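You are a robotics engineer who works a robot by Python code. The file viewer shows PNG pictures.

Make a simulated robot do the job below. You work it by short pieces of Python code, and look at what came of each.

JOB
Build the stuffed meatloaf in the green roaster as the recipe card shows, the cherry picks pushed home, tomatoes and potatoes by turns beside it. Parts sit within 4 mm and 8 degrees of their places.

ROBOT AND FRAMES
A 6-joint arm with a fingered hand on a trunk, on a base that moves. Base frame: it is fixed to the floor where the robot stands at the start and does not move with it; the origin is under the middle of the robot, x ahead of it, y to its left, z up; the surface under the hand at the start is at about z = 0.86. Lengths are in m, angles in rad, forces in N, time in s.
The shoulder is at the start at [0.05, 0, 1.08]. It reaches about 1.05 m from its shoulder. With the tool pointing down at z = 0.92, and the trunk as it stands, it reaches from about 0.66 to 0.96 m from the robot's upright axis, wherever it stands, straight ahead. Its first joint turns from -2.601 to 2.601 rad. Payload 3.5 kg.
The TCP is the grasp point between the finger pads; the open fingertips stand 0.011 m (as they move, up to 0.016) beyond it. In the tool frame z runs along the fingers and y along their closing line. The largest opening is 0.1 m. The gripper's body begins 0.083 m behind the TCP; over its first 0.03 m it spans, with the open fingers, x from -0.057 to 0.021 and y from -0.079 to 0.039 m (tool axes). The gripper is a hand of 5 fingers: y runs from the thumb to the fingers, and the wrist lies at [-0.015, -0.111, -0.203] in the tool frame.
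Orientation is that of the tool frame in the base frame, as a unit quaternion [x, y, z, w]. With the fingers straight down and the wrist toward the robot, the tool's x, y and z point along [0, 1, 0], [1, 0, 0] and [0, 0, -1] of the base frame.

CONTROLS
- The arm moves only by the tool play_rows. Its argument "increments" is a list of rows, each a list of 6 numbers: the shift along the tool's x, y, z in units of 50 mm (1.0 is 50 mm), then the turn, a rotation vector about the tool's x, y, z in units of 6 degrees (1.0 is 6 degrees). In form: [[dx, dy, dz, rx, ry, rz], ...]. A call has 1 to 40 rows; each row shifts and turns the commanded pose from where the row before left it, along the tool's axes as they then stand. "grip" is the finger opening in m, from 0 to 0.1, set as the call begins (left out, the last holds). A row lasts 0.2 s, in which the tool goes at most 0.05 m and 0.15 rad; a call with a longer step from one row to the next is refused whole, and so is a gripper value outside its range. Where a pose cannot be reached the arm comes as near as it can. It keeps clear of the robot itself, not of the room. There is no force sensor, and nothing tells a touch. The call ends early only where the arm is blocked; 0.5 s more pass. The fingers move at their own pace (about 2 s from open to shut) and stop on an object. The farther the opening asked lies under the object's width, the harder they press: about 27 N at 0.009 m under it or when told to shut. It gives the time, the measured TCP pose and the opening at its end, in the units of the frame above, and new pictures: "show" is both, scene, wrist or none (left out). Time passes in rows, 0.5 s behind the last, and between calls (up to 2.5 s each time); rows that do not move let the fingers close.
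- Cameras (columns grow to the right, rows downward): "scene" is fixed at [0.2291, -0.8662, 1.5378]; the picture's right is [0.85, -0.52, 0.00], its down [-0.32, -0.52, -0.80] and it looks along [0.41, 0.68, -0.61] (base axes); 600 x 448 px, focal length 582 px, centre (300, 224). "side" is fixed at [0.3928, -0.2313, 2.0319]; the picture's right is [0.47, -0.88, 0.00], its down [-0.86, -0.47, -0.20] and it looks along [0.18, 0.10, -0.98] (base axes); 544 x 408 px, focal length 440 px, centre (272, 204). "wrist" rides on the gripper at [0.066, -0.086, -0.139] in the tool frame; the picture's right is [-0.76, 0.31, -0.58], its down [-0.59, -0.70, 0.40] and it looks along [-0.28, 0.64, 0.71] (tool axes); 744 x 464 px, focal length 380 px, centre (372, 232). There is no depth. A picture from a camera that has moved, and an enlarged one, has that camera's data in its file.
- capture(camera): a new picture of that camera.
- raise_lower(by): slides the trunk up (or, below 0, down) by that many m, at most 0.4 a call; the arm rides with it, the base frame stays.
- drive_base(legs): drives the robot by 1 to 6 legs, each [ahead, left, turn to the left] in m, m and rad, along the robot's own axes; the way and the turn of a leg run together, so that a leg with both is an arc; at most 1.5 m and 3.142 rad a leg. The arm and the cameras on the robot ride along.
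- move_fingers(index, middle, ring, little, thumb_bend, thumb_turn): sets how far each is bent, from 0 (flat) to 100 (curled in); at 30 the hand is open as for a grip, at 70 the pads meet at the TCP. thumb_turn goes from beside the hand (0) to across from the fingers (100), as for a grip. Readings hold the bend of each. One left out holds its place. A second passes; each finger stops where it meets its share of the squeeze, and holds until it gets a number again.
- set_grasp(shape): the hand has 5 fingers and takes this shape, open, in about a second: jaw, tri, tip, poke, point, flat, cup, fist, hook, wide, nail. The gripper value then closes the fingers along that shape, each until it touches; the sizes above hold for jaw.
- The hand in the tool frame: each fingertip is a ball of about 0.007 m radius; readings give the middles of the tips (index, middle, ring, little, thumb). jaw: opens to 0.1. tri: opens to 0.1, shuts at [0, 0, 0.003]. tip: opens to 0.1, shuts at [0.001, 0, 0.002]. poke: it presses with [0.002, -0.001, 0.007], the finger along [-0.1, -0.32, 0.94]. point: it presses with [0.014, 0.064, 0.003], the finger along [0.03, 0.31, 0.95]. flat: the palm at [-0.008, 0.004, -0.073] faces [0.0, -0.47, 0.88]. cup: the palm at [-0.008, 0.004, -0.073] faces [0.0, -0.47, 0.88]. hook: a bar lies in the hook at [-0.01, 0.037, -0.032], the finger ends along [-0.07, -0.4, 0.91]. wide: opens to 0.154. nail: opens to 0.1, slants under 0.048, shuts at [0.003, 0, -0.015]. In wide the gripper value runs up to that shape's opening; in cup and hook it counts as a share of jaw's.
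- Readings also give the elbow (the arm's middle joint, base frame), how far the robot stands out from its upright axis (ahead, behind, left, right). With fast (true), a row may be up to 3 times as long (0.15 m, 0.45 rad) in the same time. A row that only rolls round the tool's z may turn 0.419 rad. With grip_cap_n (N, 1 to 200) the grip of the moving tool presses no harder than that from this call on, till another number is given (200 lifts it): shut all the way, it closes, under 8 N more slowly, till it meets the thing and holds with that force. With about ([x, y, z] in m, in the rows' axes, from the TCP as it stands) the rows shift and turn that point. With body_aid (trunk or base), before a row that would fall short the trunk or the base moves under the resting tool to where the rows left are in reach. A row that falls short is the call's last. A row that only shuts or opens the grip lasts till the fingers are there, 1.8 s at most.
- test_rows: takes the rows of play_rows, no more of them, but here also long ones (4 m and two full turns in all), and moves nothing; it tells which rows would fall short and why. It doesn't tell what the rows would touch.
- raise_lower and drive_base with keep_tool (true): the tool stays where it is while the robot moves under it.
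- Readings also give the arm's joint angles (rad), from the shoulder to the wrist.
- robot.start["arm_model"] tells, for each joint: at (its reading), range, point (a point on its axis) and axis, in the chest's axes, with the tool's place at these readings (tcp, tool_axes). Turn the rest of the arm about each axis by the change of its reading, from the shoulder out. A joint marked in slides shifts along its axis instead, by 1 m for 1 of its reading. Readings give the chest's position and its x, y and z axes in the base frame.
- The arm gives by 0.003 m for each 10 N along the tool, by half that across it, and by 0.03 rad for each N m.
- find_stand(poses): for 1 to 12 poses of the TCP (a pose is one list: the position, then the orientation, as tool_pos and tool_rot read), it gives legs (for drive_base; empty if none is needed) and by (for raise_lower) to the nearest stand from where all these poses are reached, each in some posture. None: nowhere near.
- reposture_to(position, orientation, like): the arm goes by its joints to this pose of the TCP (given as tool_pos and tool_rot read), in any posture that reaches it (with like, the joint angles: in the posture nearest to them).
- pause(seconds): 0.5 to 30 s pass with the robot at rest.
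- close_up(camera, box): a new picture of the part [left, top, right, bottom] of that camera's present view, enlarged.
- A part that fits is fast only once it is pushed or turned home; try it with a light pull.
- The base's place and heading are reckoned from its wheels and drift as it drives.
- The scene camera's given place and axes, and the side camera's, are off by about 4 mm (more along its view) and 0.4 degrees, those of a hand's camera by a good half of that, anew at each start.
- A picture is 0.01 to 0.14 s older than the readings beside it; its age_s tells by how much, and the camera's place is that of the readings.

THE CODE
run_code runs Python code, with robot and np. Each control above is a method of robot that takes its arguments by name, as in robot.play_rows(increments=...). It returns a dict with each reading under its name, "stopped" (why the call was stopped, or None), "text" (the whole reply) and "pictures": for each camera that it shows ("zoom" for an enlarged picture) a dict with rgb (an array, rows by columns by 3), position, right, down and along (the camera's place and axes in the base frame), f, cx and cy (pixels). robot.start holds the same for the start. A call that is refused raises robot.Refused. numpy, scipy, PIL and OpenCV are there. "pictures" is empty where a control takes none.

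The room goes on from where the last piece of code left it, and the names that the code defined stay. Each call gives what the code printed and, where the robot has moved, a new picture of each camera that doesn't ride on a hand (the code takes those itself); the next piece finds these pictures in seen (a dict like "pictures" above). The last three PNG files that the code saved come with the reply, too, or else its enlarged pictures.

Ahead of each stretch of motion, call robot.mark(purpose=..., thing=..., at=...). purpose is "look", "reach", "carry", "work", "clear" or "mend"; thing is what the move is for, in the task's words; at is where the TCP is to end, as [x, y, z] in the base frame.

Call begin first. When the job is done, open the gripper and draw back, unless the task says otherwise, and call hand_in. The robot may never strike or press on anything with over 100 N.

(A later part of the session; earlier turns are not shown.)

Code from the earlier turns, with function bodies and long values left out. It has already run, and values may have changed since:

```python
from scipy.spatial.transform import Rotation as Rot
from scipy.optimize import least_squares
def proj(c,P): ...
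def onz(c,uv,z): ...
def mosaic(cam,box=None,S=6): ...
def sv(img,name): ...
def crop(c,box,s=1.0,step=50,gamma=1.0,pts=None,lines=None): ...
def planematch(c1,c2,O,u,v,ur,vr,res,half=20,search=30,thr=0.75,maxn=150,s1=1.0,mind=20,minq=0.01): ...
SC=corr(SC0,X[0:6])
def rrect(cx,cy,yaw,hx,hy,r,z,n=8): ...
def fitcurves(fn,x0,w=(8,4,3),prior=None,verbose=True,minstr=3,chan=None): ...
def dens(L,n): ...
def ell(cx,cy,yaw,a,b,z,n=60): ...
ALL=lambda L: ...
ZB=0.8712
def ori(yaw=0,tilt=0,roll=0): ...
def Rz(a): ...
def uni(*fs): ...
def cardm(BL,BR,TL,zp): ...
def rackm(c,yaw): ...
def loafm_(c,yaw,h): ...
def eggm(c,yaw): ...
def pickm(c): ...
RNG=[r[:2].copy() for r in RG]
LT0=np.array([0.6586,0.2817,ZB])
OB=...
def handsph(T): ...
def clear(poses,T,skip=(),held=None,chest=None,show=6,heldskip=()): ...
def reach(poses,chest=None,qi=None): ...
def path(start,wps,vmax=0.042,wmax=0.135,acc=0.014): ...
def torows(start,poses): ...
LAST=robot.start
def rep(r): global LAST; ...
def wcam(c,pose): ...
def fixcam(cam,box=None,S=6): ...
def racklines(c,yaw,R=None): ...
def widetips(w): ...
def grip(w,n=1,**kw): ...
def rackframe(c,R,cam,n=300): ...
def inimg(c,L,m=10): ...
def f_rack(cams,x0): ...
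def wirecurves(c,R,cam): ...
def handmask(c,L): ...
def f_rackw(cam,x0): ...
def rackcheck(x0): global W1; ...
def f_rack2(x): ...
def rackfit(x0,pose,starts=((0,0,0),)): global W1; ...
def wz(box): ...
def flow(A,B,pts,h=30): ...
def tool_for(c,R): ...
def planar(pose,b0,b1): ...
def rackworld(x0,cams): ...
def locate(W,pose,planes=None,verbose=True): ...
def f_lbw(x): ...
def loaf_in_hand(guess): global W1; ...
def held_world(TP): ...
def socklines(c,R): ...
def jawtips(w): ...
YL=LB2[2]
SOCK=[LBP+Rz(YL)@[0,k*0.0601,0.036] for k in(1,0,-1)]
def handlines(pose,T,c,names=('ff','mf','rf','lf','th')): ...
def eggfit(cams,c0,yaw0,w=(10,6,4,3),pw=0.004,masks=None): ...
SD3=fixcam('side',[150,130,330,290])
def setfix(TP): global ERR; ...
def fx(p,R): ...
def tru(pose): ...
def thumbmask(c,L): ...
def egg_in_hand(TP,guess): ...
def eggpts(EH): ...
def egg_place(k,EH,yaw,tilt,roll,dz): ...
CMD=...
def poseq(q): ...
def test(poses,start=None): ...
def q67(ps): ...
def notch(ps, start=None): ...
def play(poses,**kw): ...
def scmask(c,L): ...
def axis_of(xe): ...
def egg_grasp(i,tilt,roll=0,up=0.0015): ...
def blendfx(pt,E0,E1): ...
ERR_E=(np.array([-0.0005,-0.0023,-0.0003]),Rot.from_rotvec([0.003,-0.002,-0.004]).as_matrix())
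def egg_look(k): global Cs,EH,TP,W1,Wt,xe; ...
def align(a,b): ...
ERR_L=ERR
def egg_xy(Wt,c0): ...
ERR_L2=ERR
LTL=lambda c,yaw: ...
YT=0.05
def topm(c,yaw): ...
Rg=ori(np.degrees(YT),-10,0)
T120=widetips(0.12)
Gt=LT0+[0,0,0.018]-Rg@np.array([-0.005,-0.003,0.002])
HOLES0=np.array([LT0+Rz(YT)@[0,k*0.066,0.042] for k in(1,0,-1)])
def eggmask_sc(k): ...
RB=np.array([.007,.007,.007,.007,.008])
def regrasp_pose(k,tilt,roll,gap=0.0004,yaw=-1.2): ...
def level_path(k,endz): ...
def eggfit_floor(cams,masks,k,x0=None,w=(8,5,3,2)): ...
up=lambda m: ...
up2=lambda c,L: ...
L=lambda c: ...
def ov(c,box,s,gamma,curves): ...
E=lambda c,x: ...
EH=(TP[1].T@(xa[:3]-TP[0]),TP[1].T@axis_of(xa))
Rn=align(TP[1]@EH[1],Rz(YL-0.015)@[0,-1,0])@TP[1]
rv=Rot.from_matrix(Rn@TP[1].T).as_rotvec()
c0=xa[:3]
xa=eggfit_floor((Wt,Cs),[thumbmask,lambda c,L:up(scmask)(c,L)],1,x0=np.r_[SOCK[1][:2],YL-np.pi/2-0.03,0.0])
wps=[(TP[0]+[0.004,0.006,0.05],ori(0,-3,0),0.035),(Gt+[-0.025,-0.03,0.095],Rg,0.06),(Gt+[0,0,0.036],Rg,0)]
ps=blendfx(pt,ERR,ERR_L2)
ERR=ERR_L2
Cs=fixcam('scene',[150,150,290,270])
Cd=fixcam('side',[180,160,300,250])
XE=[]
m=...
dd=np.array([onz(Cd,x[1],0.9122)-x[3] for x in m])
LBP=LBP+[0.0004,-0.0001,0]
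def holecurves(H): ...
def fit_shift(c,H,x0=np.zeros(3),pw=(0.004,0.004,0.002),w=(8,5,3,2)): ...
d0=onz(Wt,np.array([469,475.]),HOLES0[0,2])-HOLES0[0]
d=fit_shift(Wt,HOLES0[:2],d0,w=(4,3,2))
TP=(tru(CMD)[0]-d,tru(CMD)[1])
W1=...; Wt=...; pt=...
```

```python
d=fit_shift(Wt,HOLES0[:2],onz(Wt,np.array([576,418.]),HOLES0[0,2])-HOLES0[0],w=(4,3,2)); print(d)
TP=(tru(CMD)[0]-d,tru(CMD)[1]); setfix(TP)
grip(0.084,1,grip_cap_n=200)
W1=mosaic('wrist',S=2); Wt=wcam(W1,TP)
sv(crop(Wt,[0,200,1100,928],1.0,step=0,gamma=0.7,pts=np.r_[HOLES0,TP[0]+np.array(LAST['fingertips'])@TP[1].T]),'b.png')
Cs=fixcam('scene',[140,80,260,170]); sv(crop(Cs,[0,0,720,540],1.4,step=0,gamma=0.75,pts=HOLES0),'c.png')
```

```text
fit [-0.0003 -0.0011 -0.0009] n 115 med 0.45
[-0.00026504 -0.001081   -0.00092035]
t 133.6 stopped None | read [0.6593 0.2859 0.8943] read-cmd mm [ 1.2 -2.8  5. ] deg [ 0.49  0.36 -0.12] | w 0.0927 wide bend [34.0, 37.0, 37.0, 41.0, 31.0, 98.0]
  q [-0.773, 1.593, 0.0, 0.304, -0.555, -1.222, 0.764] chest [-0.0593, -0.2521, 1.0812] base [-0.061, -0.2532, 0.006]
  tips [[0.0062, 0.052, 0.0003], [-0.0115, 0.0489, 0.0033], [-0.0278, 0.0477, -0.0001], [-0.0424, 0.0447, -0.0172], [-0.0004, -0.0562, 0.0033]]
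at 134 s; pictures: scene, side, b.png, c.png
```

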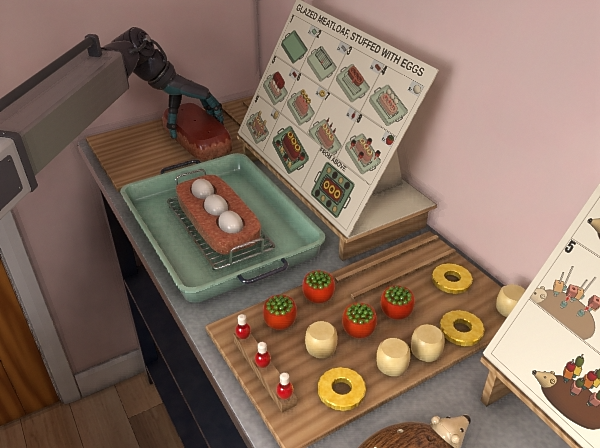

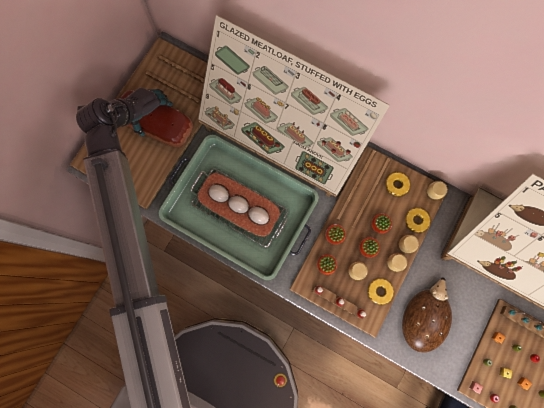

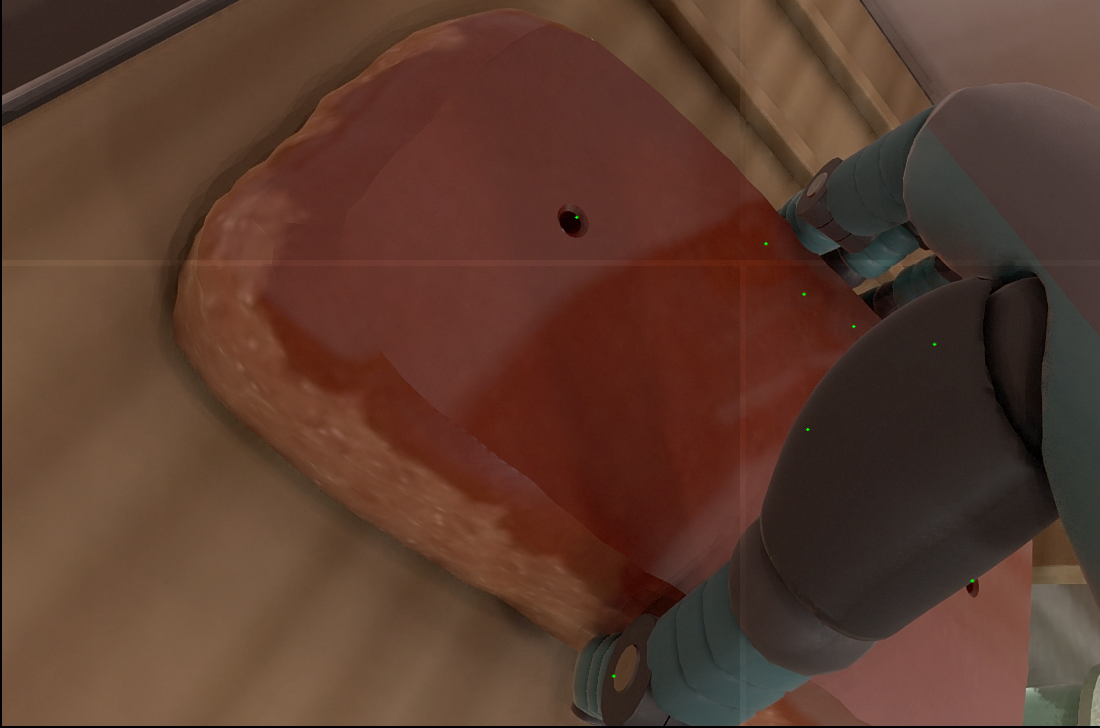

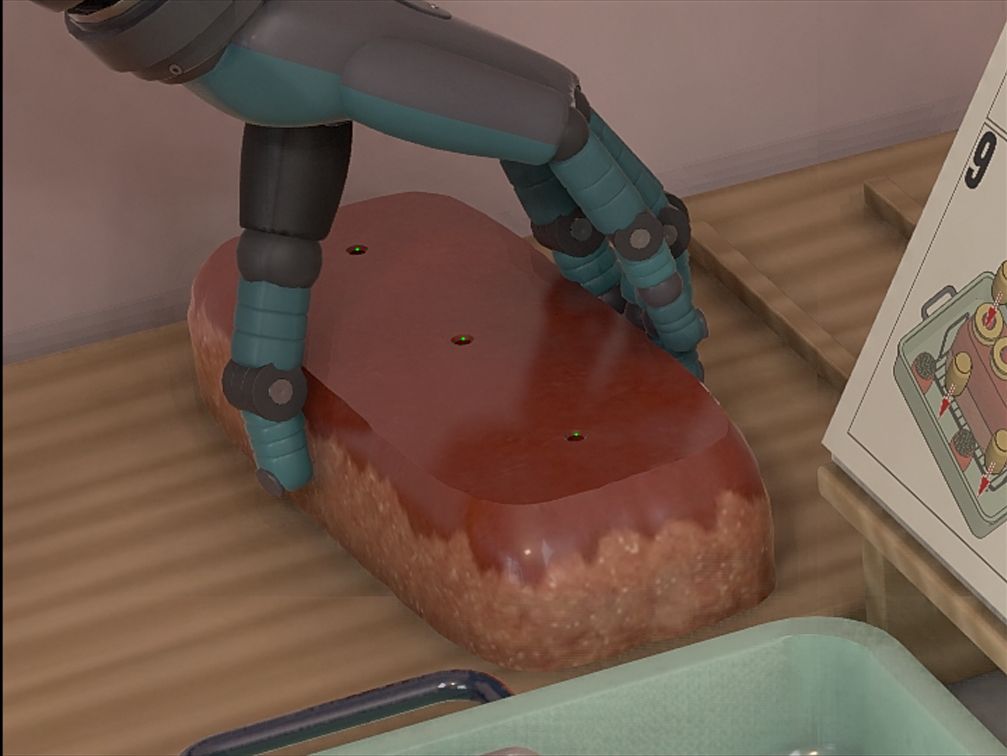

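```python
HO=(TP[1].T@(LT0-TP[0]),TP[1].T@Rz(YT)); OB.pop('loafT',None)
LTT=LBP+[0,0,0.036]; print(LTT)
Pp,Rp=tool_for(LTT,Rz(YL))
robot.mark(purpose='carry',thing='loaf top onto the loaf bottom',at=[float(v) for v in Pp])
pt=path(TP,[(TP[0]+[-0.003,0,0.016],TP[1],0,0.008)]); play([fx(*q) for q in pt])
HL=np.array([[0,k*0.066,0.042] for k in(1,0,-1)])
def loaftop_fit(cams,idx,c0,R0,w=(6,4,3,2)):
    def pose(x): return c0+x[:3],Rot.from_rotvec(x[3:]).as_matrix()@R0
    def f(x):
        c,R=pose(x); return [(cam,c+ell(HL[i,0],HL[i,1],0,0.003,0.003,0.042)@R.T,ALL(ell(0,0,0,1,1,0))) for cam,ii in zip(cams,idx) for i in ii]
    x=fitcurves(f,np.zeros(6),w=w,prior=lambda x:np.r_[x[:3]/0.004,x[3]/0.05,x[4]/0.01,x[5]/0.05],minstr=1.5); return pose(x)
W1=mosaic('wrist',S=2); Wt=wcam(W1,tru(CMD)); c,R=held_world(tru(CMD))
sv(crop(Wt,[0,200,1100,928],1.0,step=0,gamma=0.7,pts=c+HL@R.T),'b.png')
Cs=fixcam('scene',[140,80,260,170]); sv(crop(Cs,[0,0,720,540],1.4,step=0,gamma=0.75,pts=c+HL@R.T),'c.png')
```

```text
[ 0.55626401 -0.04849333  0.91219059]
t 135.4 stopped None | read [0.6552 0.2852 0.9093] read-cmd mm [ 0.1 -3.5  4. ] deg [ 0.1  -0.05 -0.08] | w 0.094 wide bend [34.0, 37.0, 38.0, 41.0, 27.0, 98.0]
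  q [-0.778, 1.613, 0.0, 0.3, -0.562, -1.239, 0.759] chest [-0.0589, -0.2516, 1.0812] base [-0.061, -0.2532, 0.006]
  tips [[0.0071, 0.0506, 0.0004], [-0.0113, 0.0474, 0.0038], [-0.0271, 0.048, 0.0006], [-0.0424, 0.0447, -0.0172], [-0.0015, -0.0568, 0.0024]]
at 135 s; pictures: scene, side, b.png, c.png
```

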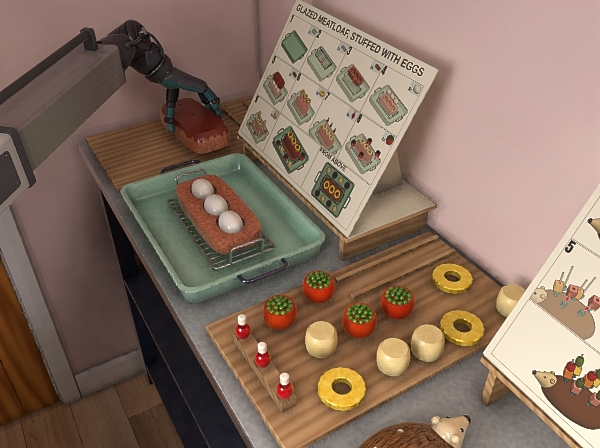

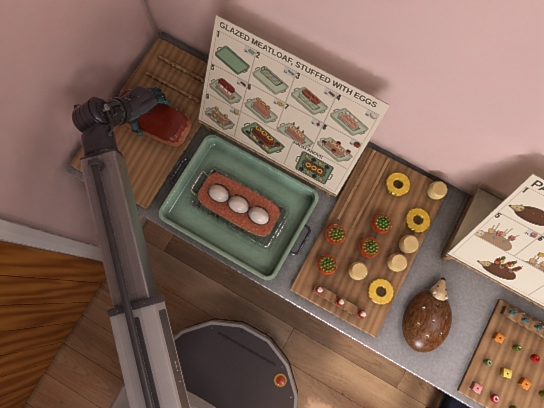

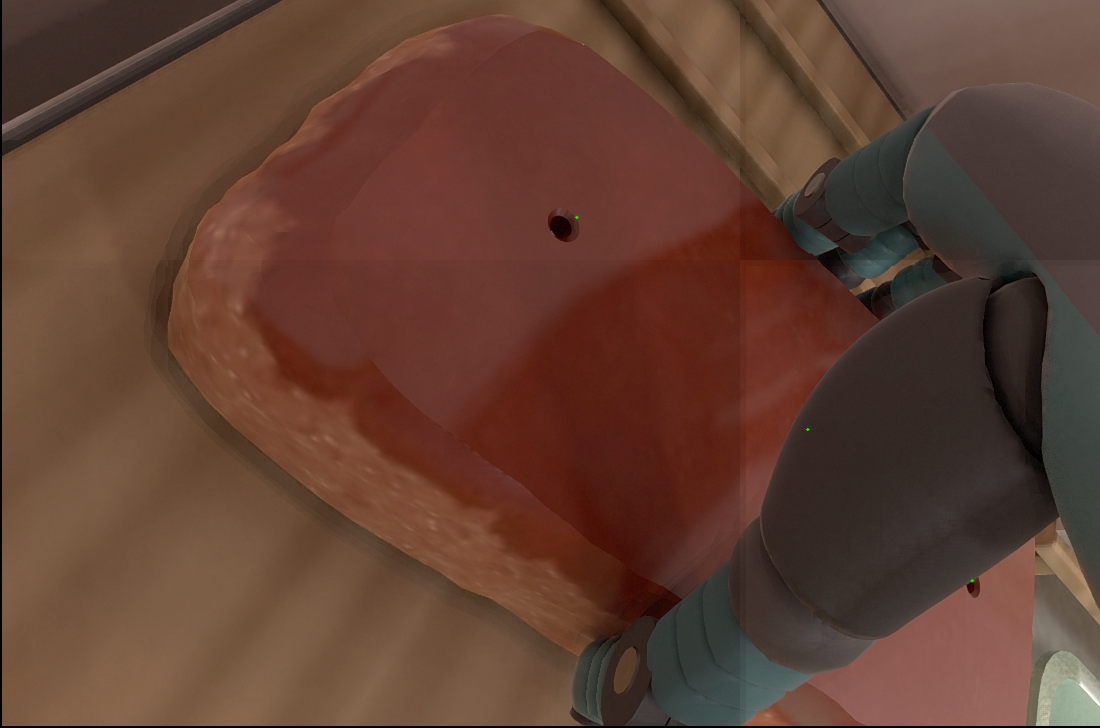

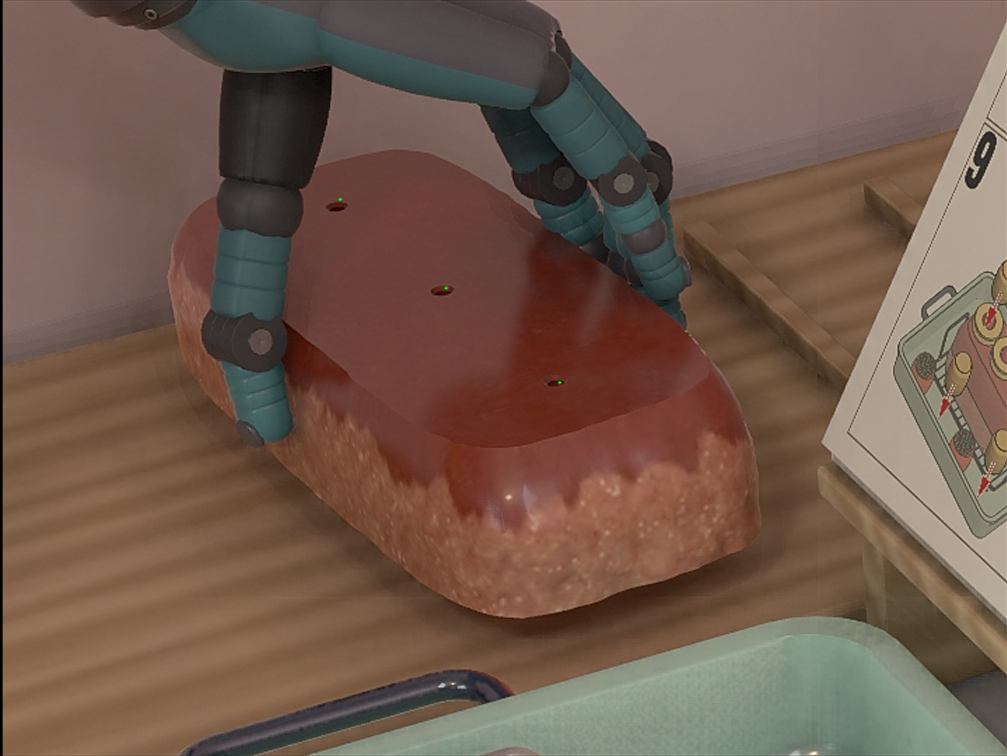

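```python
S0=tru(CMD); T=np.array(LAST['fingertips'])
loc=np.r_[np.concatenate([dens(rrect(0,0,0,0.0485,0.1085,0.028,h),0.01) if False else rrect(0,0,0,0.0485,0.1085,0.028,h) for h in(0,0.025)]),np.array([[sx*0.0485,y,0] for sx in(-1,0,1) for y in np.linspace(-0.08,0.08,17)])]
HELD=HO[0]+loc@HO[1].T
def tl_(c,yaw): return tool_for(np.array(c),Rz(yaw))
a=tl_([0.615,0.275,0.952],0.04); b=tl_([0.562,0.12,0.956],0.0); c_=tl_(LTT+[0,0.004,0.044],YL); e=tl_(LTT+[0,0,0.027],YL)
wps=[(a[0],a[1],0.05,0.028),(b[0],b[1],0.07,0.035),(c_[0],c_[1],0.025,0.035),(e[0],e[1],0,0.015)]
pt=path(S0,wps,acc=0.010); ps=blendfx(pt,ERR,ERR_L)
print(len(ps),test(ps)); cl=clear(pt,T,held=HELD,show=8); print(cl); print(np.array([held_world(q)[0] for q in pt]).round(3))
```

```text
16 ([], 'every row is in reach')
H:eggP2 7.0 (held@15); H:eggP1 7.0 (held@15); H:eggP0 7.0 (held@15); H:card 19.9 (held@0); H:boardL 20.8 (held@0); H:rack 25.7 (held@15); H:loafB 27.0 (held@15); H:rhandles 30.6 (held@1)
[[ 0.653  0.281  0.892]
 [ 0.645  0.28   0.905]
 [ 0.632  0.276  0.925]
 [ 0.615  0.261  0.944]
 [ 0.602  0.236  0.953]
 [ 0.591  0.205  0.954]
 [ 0.58   0.173  0.955]
 [ 0.572  0.141  0.955]
 [ 0.565  0.107  0.956]
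 [ 0.561  0.074  0.956]
 [ 0.559  0.04   0.956]
 [ 0.558  0.007  0.956]
 [ 0.557 -0.017  0.956]
 [ 0.557 -0.036  0.954]
 [ 0.556 -0.047  0.945]
 [ 0.556 -0.048  0.939]]
at 135 s; pictures: scene, side
```

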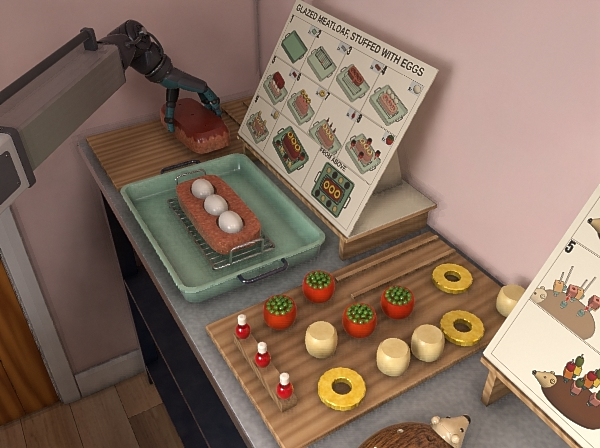

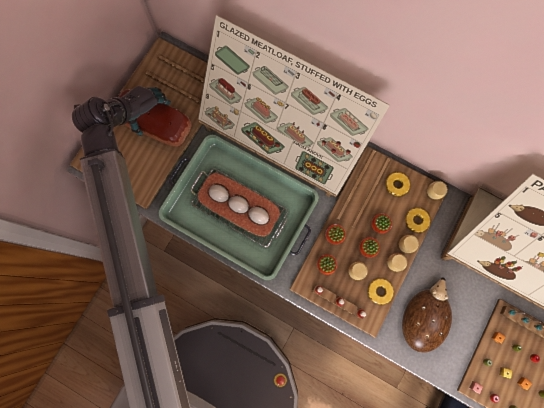

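```python
play(ps); ERR=ERR_L
W1=mosaic('wrist',S=2); TP=locate(W1,tru(CMD)); Wt=wcam(W1,TP); c,R=held_world(TP)
Cs=fixcam('scene',[150,130,290,270]); Cd=fixcam('side',[180,160,300,250])
sv(crop(Wt,[0,200,1100,928],1.0,step=100,gamma=0.7,pts=c+HL@R.T),'a.png')
sv(crop(Cs,[60,0,780,760],1.3,step=100,gamma=0.75,pts=c+HL@R.T),'b.png')
sv(crop(Cd,[0,0,720,540],1.3,step=100,gamma=0.75,pts=c+HL@R.T),'c.png')
```

```text
t 139.7 stopped None | read [ 0.5585 -0.0446  0.9619] read-cmd mm [-0.7 -2.1  3.6] deg [ 0.13  0.11 -0.2 ] | w 0.0945 wide bend [34.0, 37.0, 38.0, 41.0, 27.0, 98.0]
  q [-0.463, 1.735, 0.0, 0.04, -0.447, -1.234, 0.473] chest [-0.0612, -0.2521, 1.0807] base [-0.061, -0.2532, 0.006]
  tips [[0.0059, 0.0508, 0.0011], [-0.0113, 0.0474, 0.0038], [-0.0271, 0.048, 0.0006], [-0.0424, 0.0447, -0.0172], [0.0004, -0.0571, 0.0035]]
located n 72 med px 0.04 true-pose mm [0.5 0.3 1.2] deg [-0.21 -0.02 -0.23]
at 140 s; pictures: scene, side, a.png, b.png, c.png
```

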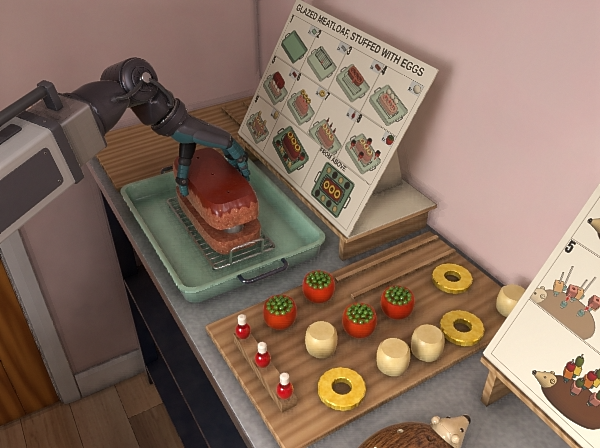

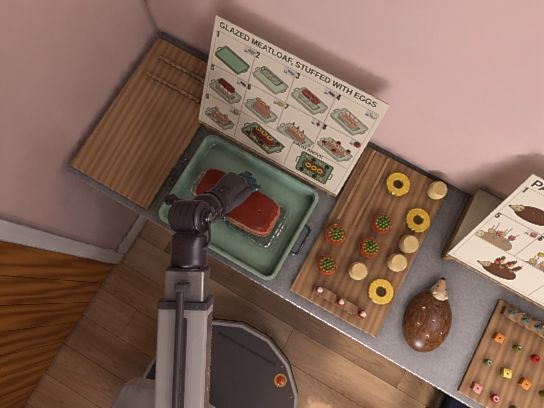

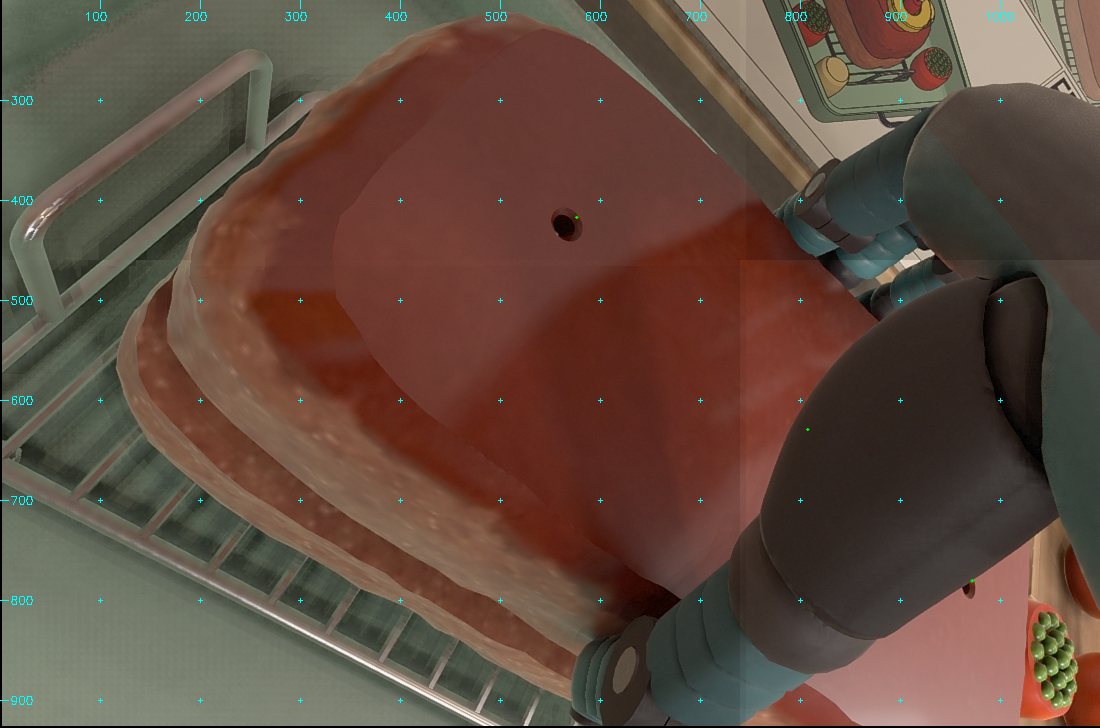

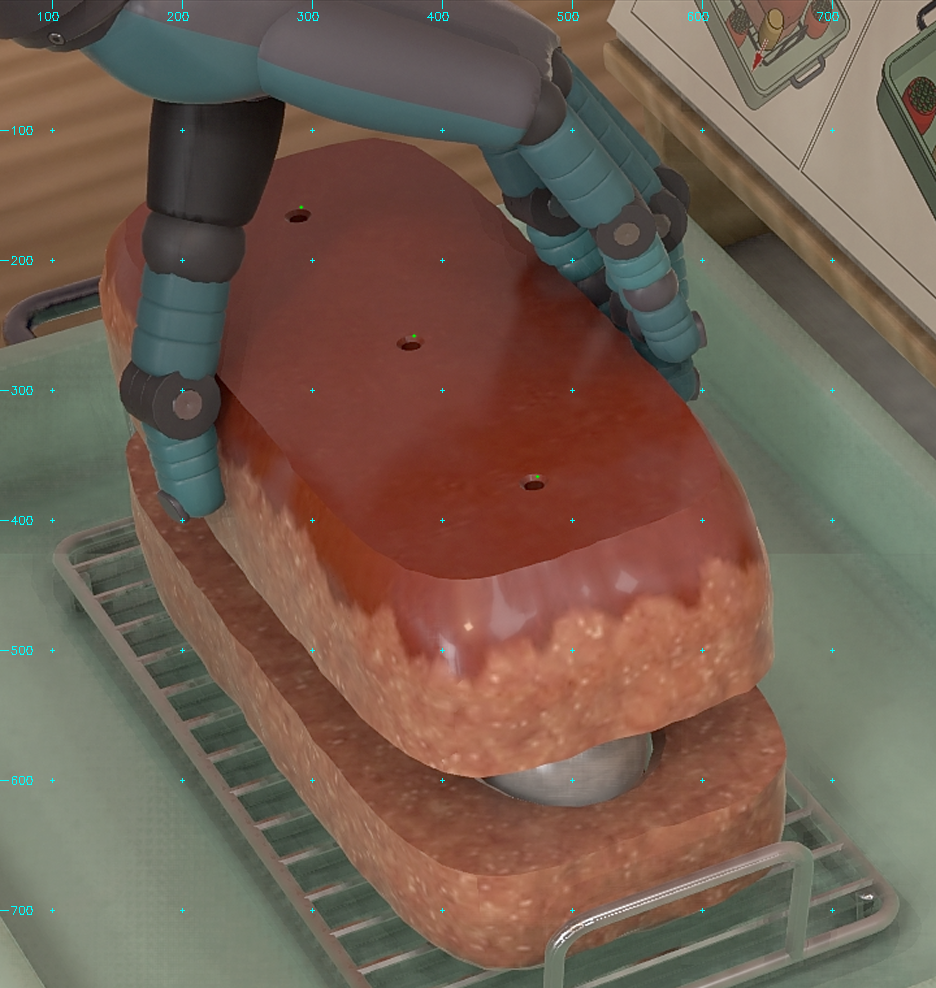

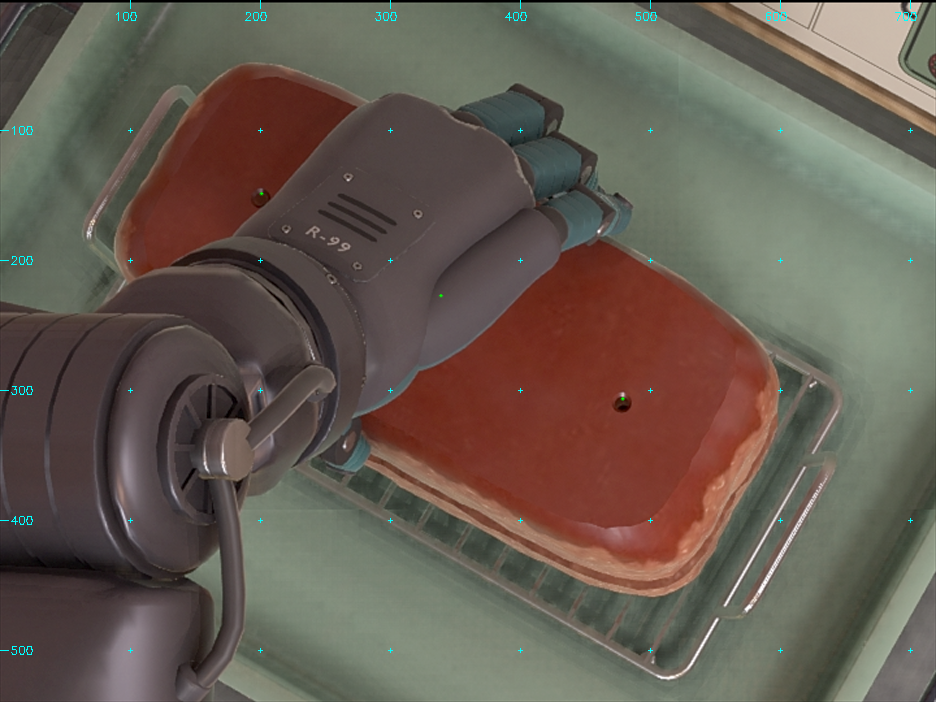

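```python
obs=[(Wt,0,(566,424)),(Cs,0,(289,165)),(Cd,0,(200,152)),(Cs,1,(376,263)),(Cs,2,(470,371)),(Cd,2,(478,310))]
def res(x):
    cc=c+x[:3]; RR=Rot.from_rotvec(x[3:]).as_matrix()@R
    return np.r_[np.concatenate([proj(cam,(cc+RR@HL[i])[None])[0]-uv for cam,i,uv in obs]),x[4]/0.002]
s=least_squares(res,np.zeros(6),x_scale=0.001); print(s.x.round(4),s.fun.round(1))
c1=c+s.x[:3]; R1=Rot.from_rotvec(s.x[3:]).as_matrix()@R
c2,R2=loaftop_fit((Wt,Cs,Cd),[(0,),(0,1,2),(2,)],c1,R1,w=(2.5,2,1.5))
print(c2-LTT,np.degrees(Rot.from_matrix(R2@Rz(-YL)).as_rotvec()).round(2))
ol=[c2+rrect(0,0,0,0.0485,0.1075,0.032,0)@R2.T,LTT+rrect(0,0,YL,0.0485,0.1075,0.032,0)]
hc=[c2+ell(h[0],h[1],0,0.003,0.003,0.042)@R2.T for h in HL]
sv(crop(Cs,[60,80,780,760],1.4,step=0,gamma=0.75,lines=hc+ol),'b.png')
sv(crop(Wt,[0,200,1100,928],1.0,step=0,gamma=0.7,lines=hc+ol),'a.png')
```

```text
[-0.001   0.0001 -0.0016 -0.0058  0.      0.0002] [ 0.6 -0.1 -0.1  0.4 -0.1  0.1 -0.5  0.6  0.1 -0.1 -0.8 -0.8  0. ]
fit [ 0.0012 -0.0004  0.0001 -0.0024 -0.0278  0.0001] n 280 med 0.25
[ 0.00066793 -0.00007416  0.02670684] [-0.68 -1.61 -0.23]
at 140 s; pictures: b.png, a.png
```

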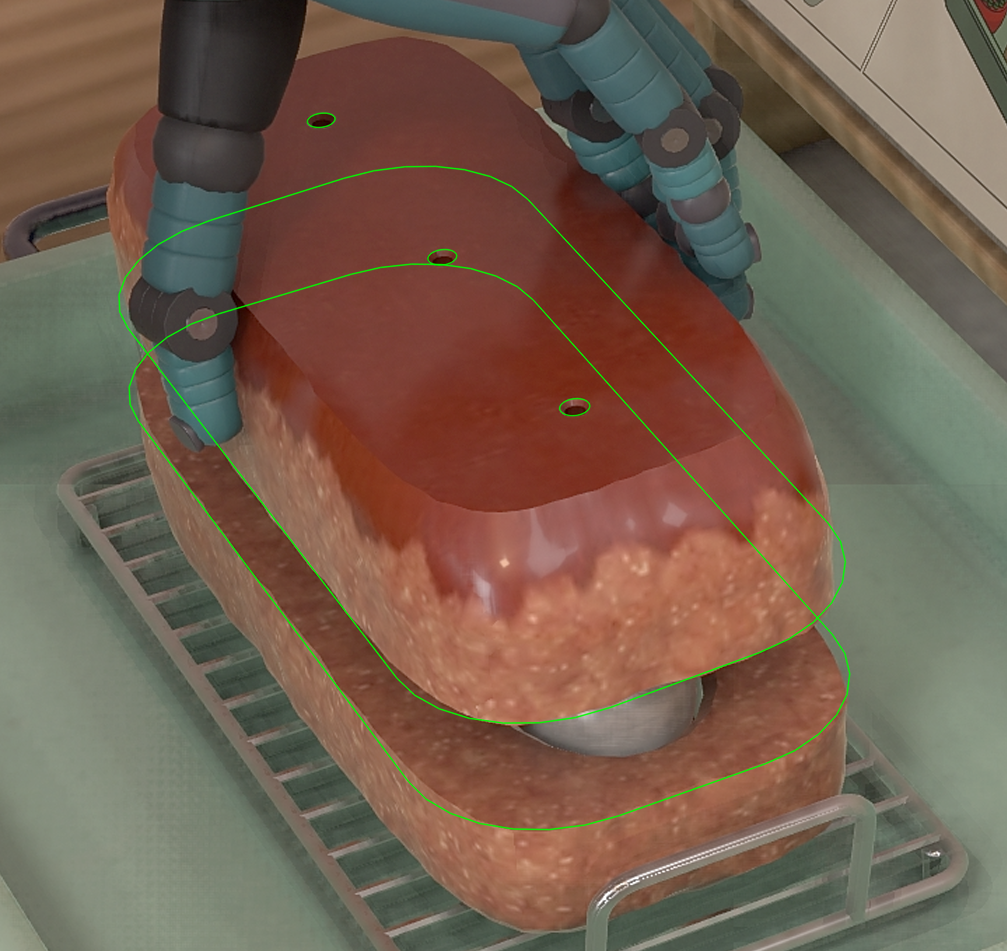

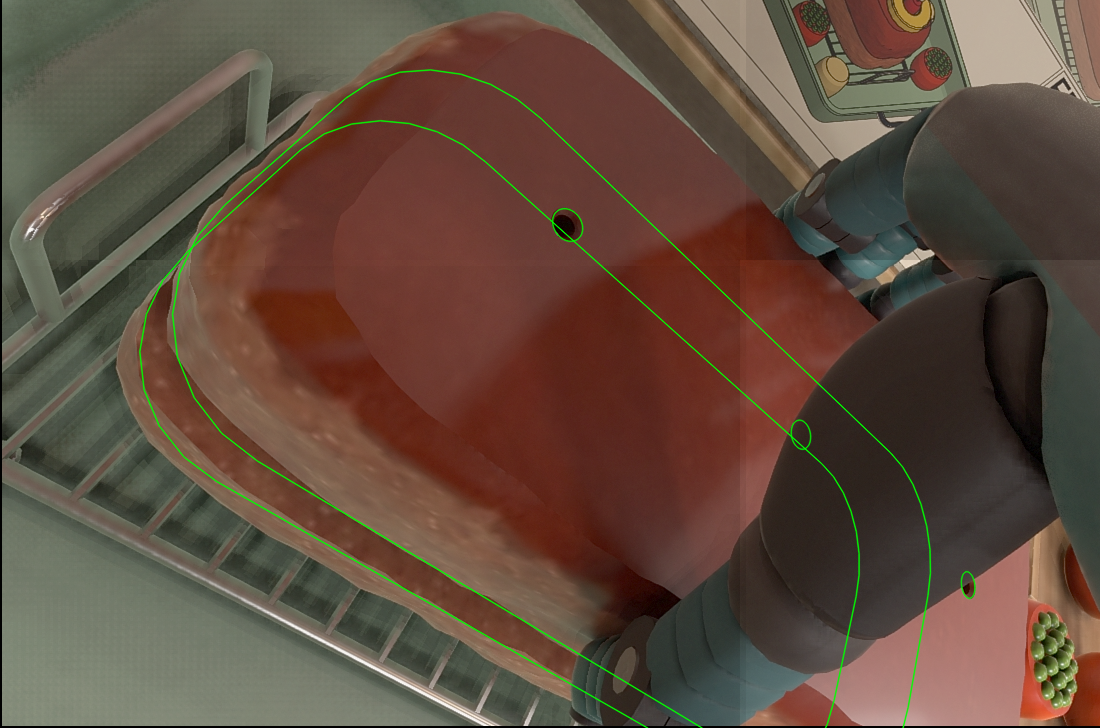

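```python
setfix(TP)
cm=(c1+c2)/2; Rm_=Rot.from_rotvec(Rot.from_matrix(R2@R1.T).as_rotvec()*0.4).as_matrix()@R1
HO=(TP[1].T@(cm-TP[0]),TP[1].T@Rm_)
a=tool_for(LTT+[0,0,0.016],Rz(YL)); b=tool_for(LTT+[0,0,0.0002],Rz(YL))
pt=path(TP,[(a[0],a[1],0.005,0.009),(b[0],b[1],0,0.006)],acc=0.006); print(len(pt))
play([fx(*q) for q in pt])
W1=mosaic('wrist',S=2); TP=locate(W1,tru(CMD)); Wt=wcam(W1,TP); c,R=held_world(TP); print(c-LTT)
Cs=fixcam('scene',[150,130,290,270]); Cd=fixcam('side',[180,160,300,250])
c2,R2=loaftop_fit((Wt,Cs,Cd),[(0,),(0,1,2),(2,)],c,R,w=(4,3,2,1.5)); print('top face centre off',c2+R2@HL[1]-LTT-HL[1],np.degrees(Rot.from_matrix(R2@Rz(-YL)).as_rotvec()).round(2))
hc=[c2+ell(h[0],h[1],0,0.003,0.003,0.042)@R2.T for h in HL]
sv(crop(Cs,[60,80,780,760],1.4,step=0,gamma=0.75,lines=hc),'b.png')
sv(crop(Wt,[0,200,1100,928],1.0,step=0,gamma=0.7,lines=hc),'a.png')
```

```text
5
t 141.1 stopped None | read [ 0.5585 -0.0457  0.935 ] read-cmd mm [-0.8 -2.9  3.1] deg [ 0.03 -0.03 -0.06] | w 0.0945 wide bend [34.0, 37.0, 38.0, 41.0, 27.0, 98.0]
  q [-0.456, 1.684, 0.0, 0.037, -0.438, -1.189, 0.48] chest [-0.0614, -0.2521, 1.0807] base [-0.061, -0.2532, 0.006]
  tips [[0.0059, 0.0508, 0.0011], [-0.0113, 0.0474, 0.0038], [-0.0271, 0.048, 0.0006], [-0.0424, 0.0447, -0.0172], [-0.0005, -0.0564, 0.0033]]
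located n 66 med px 0.05 true-pose mm [-0.1 -0.8 -0.3] deg [-0.18 -0.13  0.16]
[-0.00007912 -0.00087748 -0.00007044]
fit [ 0.001  -0.0002  0.0001  0.0033 -0.0264  0.0024] n 278 med 0.23
top face centre off [-0.00023512 -0.0010809   0.00003588] [ 0.01 -1.64  0.3 ]
at 141 s; pictures: scene, side, b.png, a.png
```

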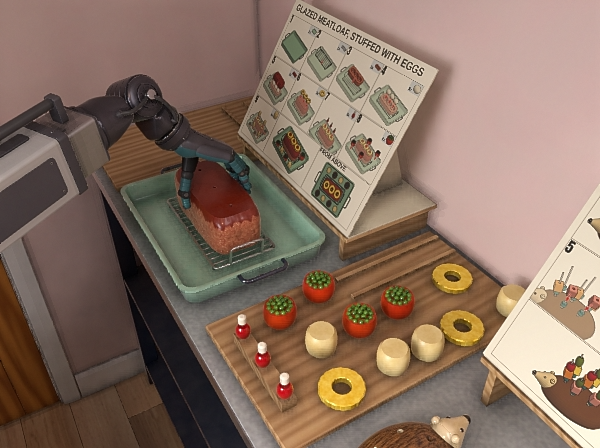

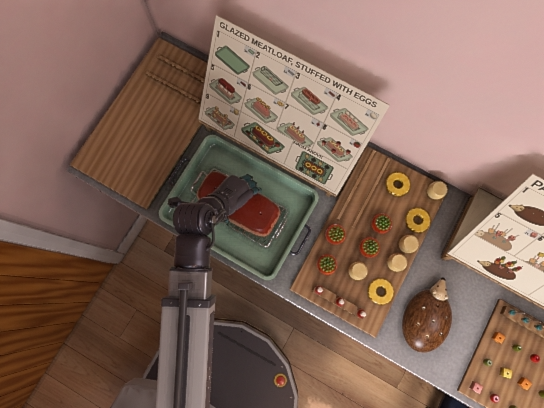

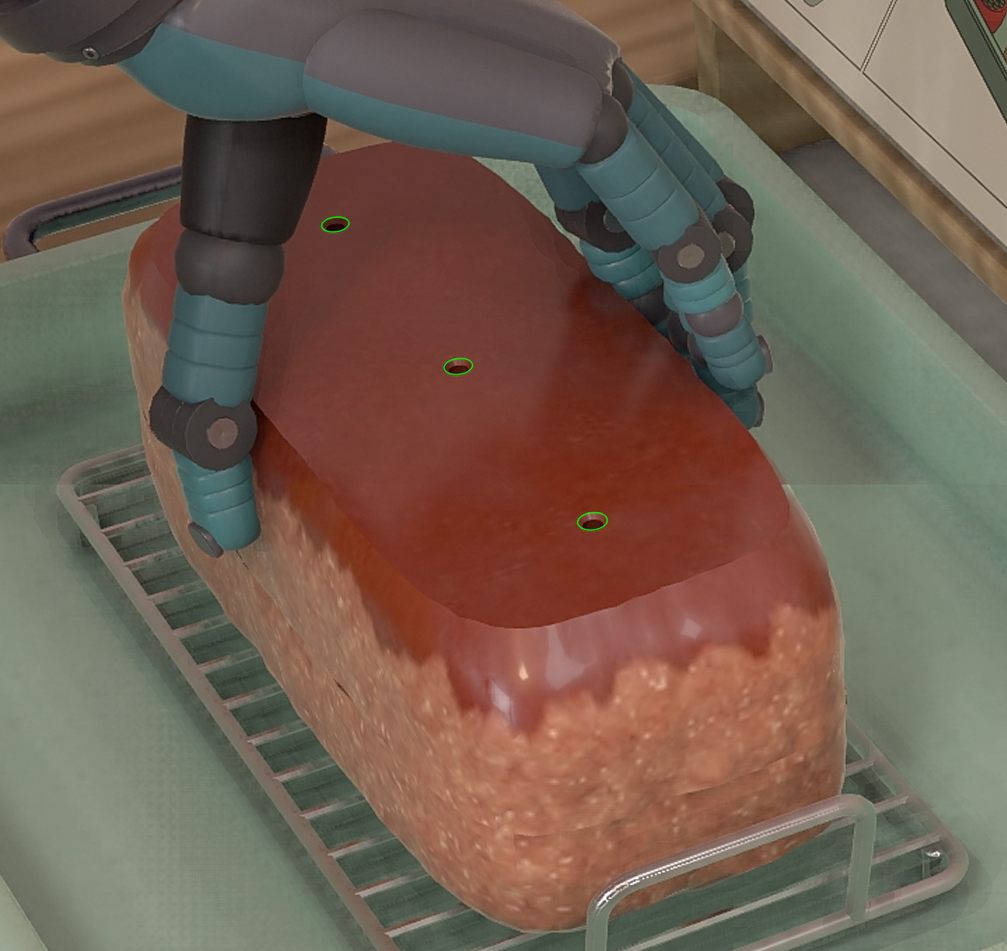

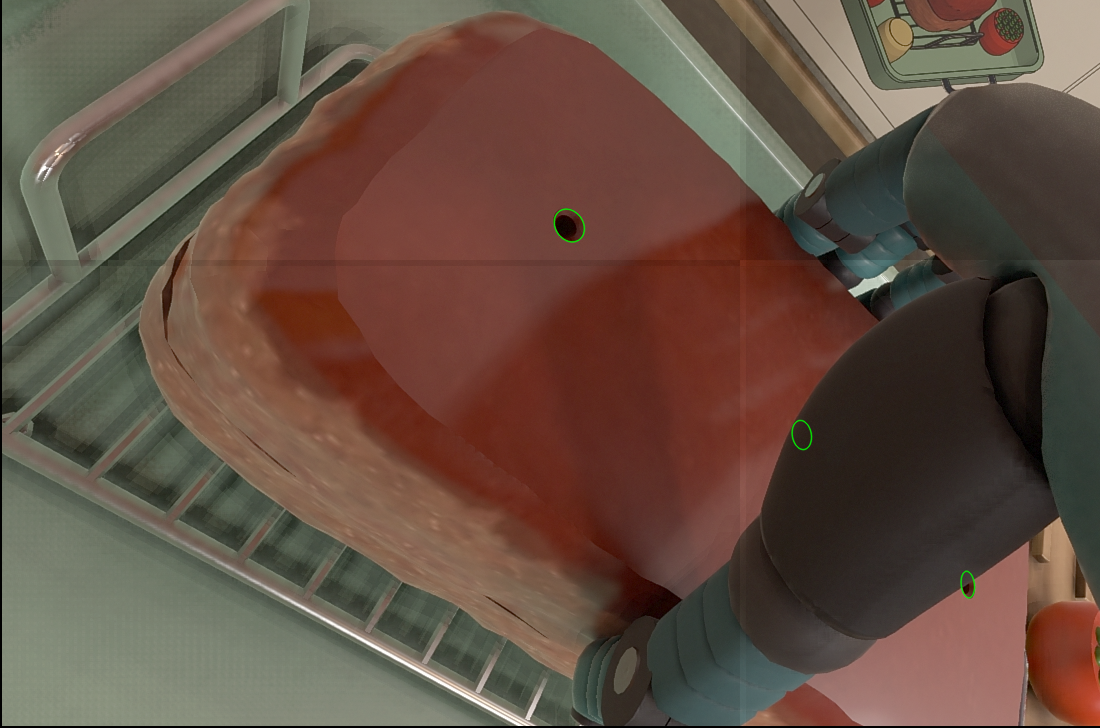

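```python
setfix(TP); ERR_L=ERR
print(RNG)
u=proj(SC,np.array([[RNG[0][0],RNG[0][1],ZB+0.005]]))[0]
sv(crop(SC,[u[0]-190,u[1]-160,u[0]+190,u[1]+160],2.6,step=0,gamma=0.8),'a.png')
OB['loafTP']=topm(LTT+[0,-0.001,0],YL)
T76=jawtips(0.076)
def ring_grasp(i,yaw,tilt=-3,roll=0,gap=0.0004):
    R=ori(yaw,tilt,roll); p=np.r_[RNG[i][:2],0]-R@np.array([-0.002,-0.0012,0.0035])
    T=np.array([[0.006,0.037,0.003],[-0.011,0.037,0.0042],[-0.027,0.035,0.0006],[-0.043,0.036,-0.013],[0,-0.040,0.003]])
    p[2]=ZB+gap-((T@R.T)[:,2]-RB).min(); return p,R
for i in range(3):
    for yw in(-40,-30,-20,-10,0,10,20,30,40,50):
        p,R=ring_grasp(i,yw); print(i,yw,q67([(p,R)])[0,[3,5,6]].round(3),clear([(p+[0,0,h],R) for h in(0,0.02,0.04)],T76,skip=('boardR','counter','ring%d'%i),show=3))
```

```text
[array([ 0.53599545, -0.47817136]), array([ 0.75203118, -0.48368215]), array([ 0.81608868, -0.39516671])]
0 -40 [ 0.005 -1.002  0.438] hedgehog 10.9 (lf@0); pot1 13.9 (ff@0); pick2 20.6 (th@0)
0 -30 [ 0.001 -0.952  0.187] pot1 8.4 (ff@0); hedgehog 13.4 (lf@0); pick2 14.2 (th@0)
0 -20 [ 0.    -0.934 -0.077] pot1 5.4 (ff@0); pick2 9.9 (th@0); block 12.6 (th@0)
0 -10 [ 0.004 -0.949 -0.341] pot1 5.7 (ff@0); pick2 8.9 (th@0); block 10.1 (th@0)
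0 0 [ 0.011 -0.996 -0.59 ] pot1 4.9 (mf@0); block 10.2 (th@0); pick2 11.4 (th@0)
0 10 [ 0.022 -1.068 -0.815] pot1 4.5 (rf@0); block 14.4 (th@0); pick2 16.8 (th@0)
0 20 [ 0.036 -1.156 -1.016] pot1 0.3 (rf@0); block 20.9 (th@0); pot0 23.1 (ff@0)
0 30 [ 0.052 -1.256 -1.194] pot1 -1.9 (lf@0); pot0 15.0 (ff@0); block 28.5 (th@0)
0 40 [ 0.07  -1.36  -1.355] pot1 -4.9 (lf@0); pot0 7.7 (ff@0); tom2 31.9 (mf@0)
0 50 [ 0.089 -1.466 -1.504] pot1 -2.1 (lf@0); pot0 2.0 (ff@0); tom2 31.1 (mf@0)
1 -40 [ 0.214 -1.03   0.543] tom3 17.3 (th@0); card2 18.8 (lf@0); pot2 20.4 (th@0)
1 -30 [ 0.208 -0.97   0.315] pot2 12.1 (th@0); pot3 16.4 (ff@0); card2 20.5 (lf@0)
1 -20 [ 0.205 -0.936  0.071] pot2 4.3 (th@0); pot3 14.8 (ff@0); card2 24.0 (lf@0)
1 -10 [ 0.207 -0.933 -0.181] pot2 -2.6 (th@0); pot3 16.2 (mf@0); card2 28.9 (lf@0)
1 0 [ 0.212 -0.959 -0.428] pot2 -7.4 (th@0); pot3 14.0 (mf@0); card2 35.1 (lf@0)
1 10 [ 0.22  -1.012 -0.658] pot2 -8.8 (th@0); pot3 11.5 (rf@0); card2 34.6 (palm@0)
1 20 [ 0.232 -1.086 -0.868] pot2 -6.2 (th@0); pot3 9.3 (rf@0); card2 27.7 (palm@0)
1 30 [ 0.247 -1.174 -1.056] pot2 -0.6 (th@0); pot3 5.8 (lf@0); card2 21.1 (palm@0)
1 40 [ 0.263 -1.273 -1.226] pot3 5.3 (lf@0); pot2 6.7 (th@0); card2 10.3 (cuff@0)
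1 50 [ 0.281 -1.376 -1.382] card2 -0.8 (cuff@0); pot3 9.3 (lf@0); pot2 14.1 (th@0)
2 -40 [ 0.263 -1.083  0.688] card -9.2 (cam@2); rails 11.9 (th@0); pot3 14.3 (lf@0)
2 -30 [ 0.254 -1.009  0.476] card -8.9 (cam@2); pot3 12.6 (lf@0); rails 17.7 (th@0)
2 -20 [ 0.249 -0.957  0.244] card -0.1 (cam@0); pot3 15.1 (lf@0); wall 17.4 (ff@0)
2 -10 [ 0.247 -0.932 -0.002] card 13.6 (cam@0); wall 17.8 (ff@0); pot3 21.1 (lf@0)
2 0 [ 0.249 -0.937 -0.252] wall 17.0 (mf@0); pot3 29.1 (lf@0); card 32.1 (cam@0)
2 10 [ 0.255 -0.97  -0.493] wall 14.0 (rf@0); rails 26.4 (ff@0); tom3 37.7 (th@0)
2 20 [ 0.265 -1.029 -0.717] wall 12.4 (rf@0); rails 19.2 (ff@0); ring1 38.3 (th@0)
2 30 [ 0.278 -1.107 -0.919] wall 12.6 (rf@0); rails 12.8 (ff@0); ring1 32.0 (th@0)
2 40 [ 0.293 -1.199 -1.102] rails 7.3 (ff@0); wall 11.7 (lf@0); ring1 27.2 (th@0)
2 50 [ 0.31  -1.298 -1.267] rails 3.1 (ff@0); wall 11.8 (lf@0); ring1 24.2 (th@0)
at 141 s; pictures: a.png
```

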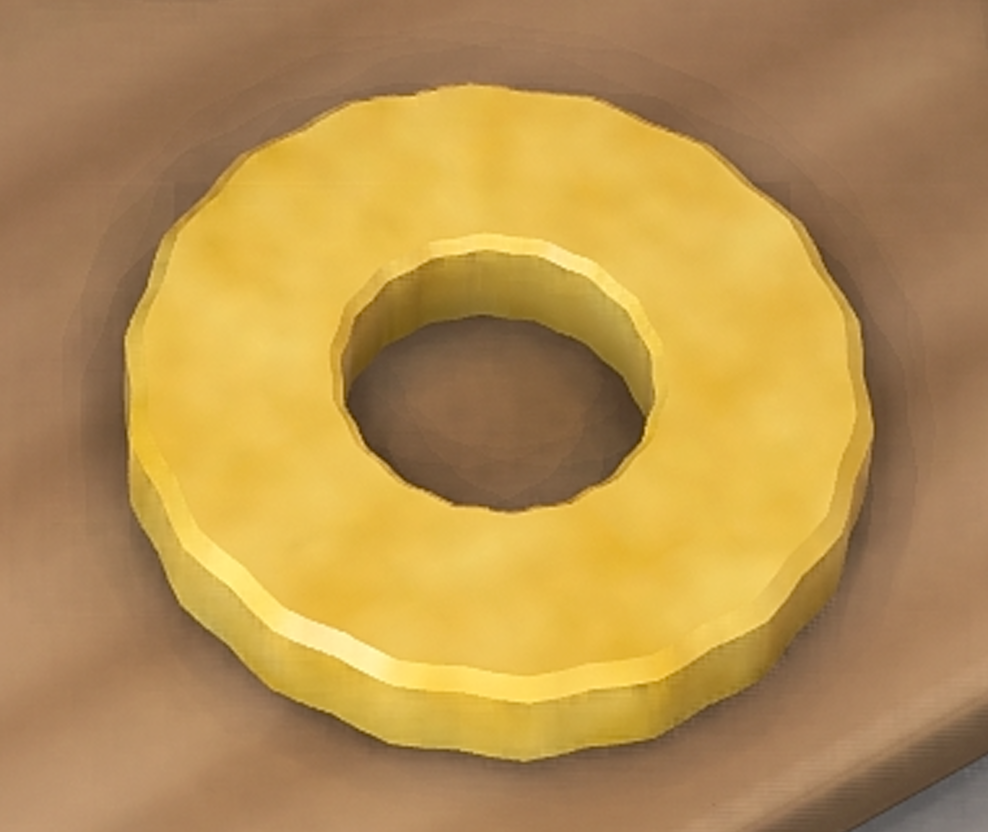

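```python
T73=jawtips(0.073)
Gr,Rr=ring_grasp(0,-2)
up_=(TP[0]+[0.004,-0.004,0.046],ori(-1,-9,0))
pt1=path(TP,[(TP[0]+[0,0,0.025],TP[1],0.012),(up_[0],up_[1],0)])
wps=[(np.array([0.575,-0.26,0.985]),ori(-1,-5,3),0.10),(Gr+[0.006,0.01,0.095],ori(-2,-3,1),0.04),(Gr+[0,0,0.04],Rr,0)]
pt2=path(up_,wps); ps2=blendfx(pt2,ERR,ERR_E)
print(clear(pt1,widetips(0.112),show=3)); print(clear(pt2[:4],jawtips(0.09),show=3)); print(clear(pt2,T73,show=5)); print(test([fx(*q) for q in pt1]+ps2+blendfx([(Gr,Rr)]*2,ERR_E,ERR_E)),q67(ps2)[:,3].min())
```

```text
loafTP 5.4 (th@0); loafB 24.4 (th@0); eggP1 38.4 (th@0)
loafTP 16.2 (th@0); eggP2 50.3 (th@2); eggP1 50.6 (th@0)
loafTP 14.5 (th@0); pot1 15.2 (mf@14); pick2 18.9 (th@14); block 29.9 (th@14); ring0 30.8 (th@14)
([], 'every row is in reach') 0.0073022445740359
at 141 s; pictures: scene, side
```

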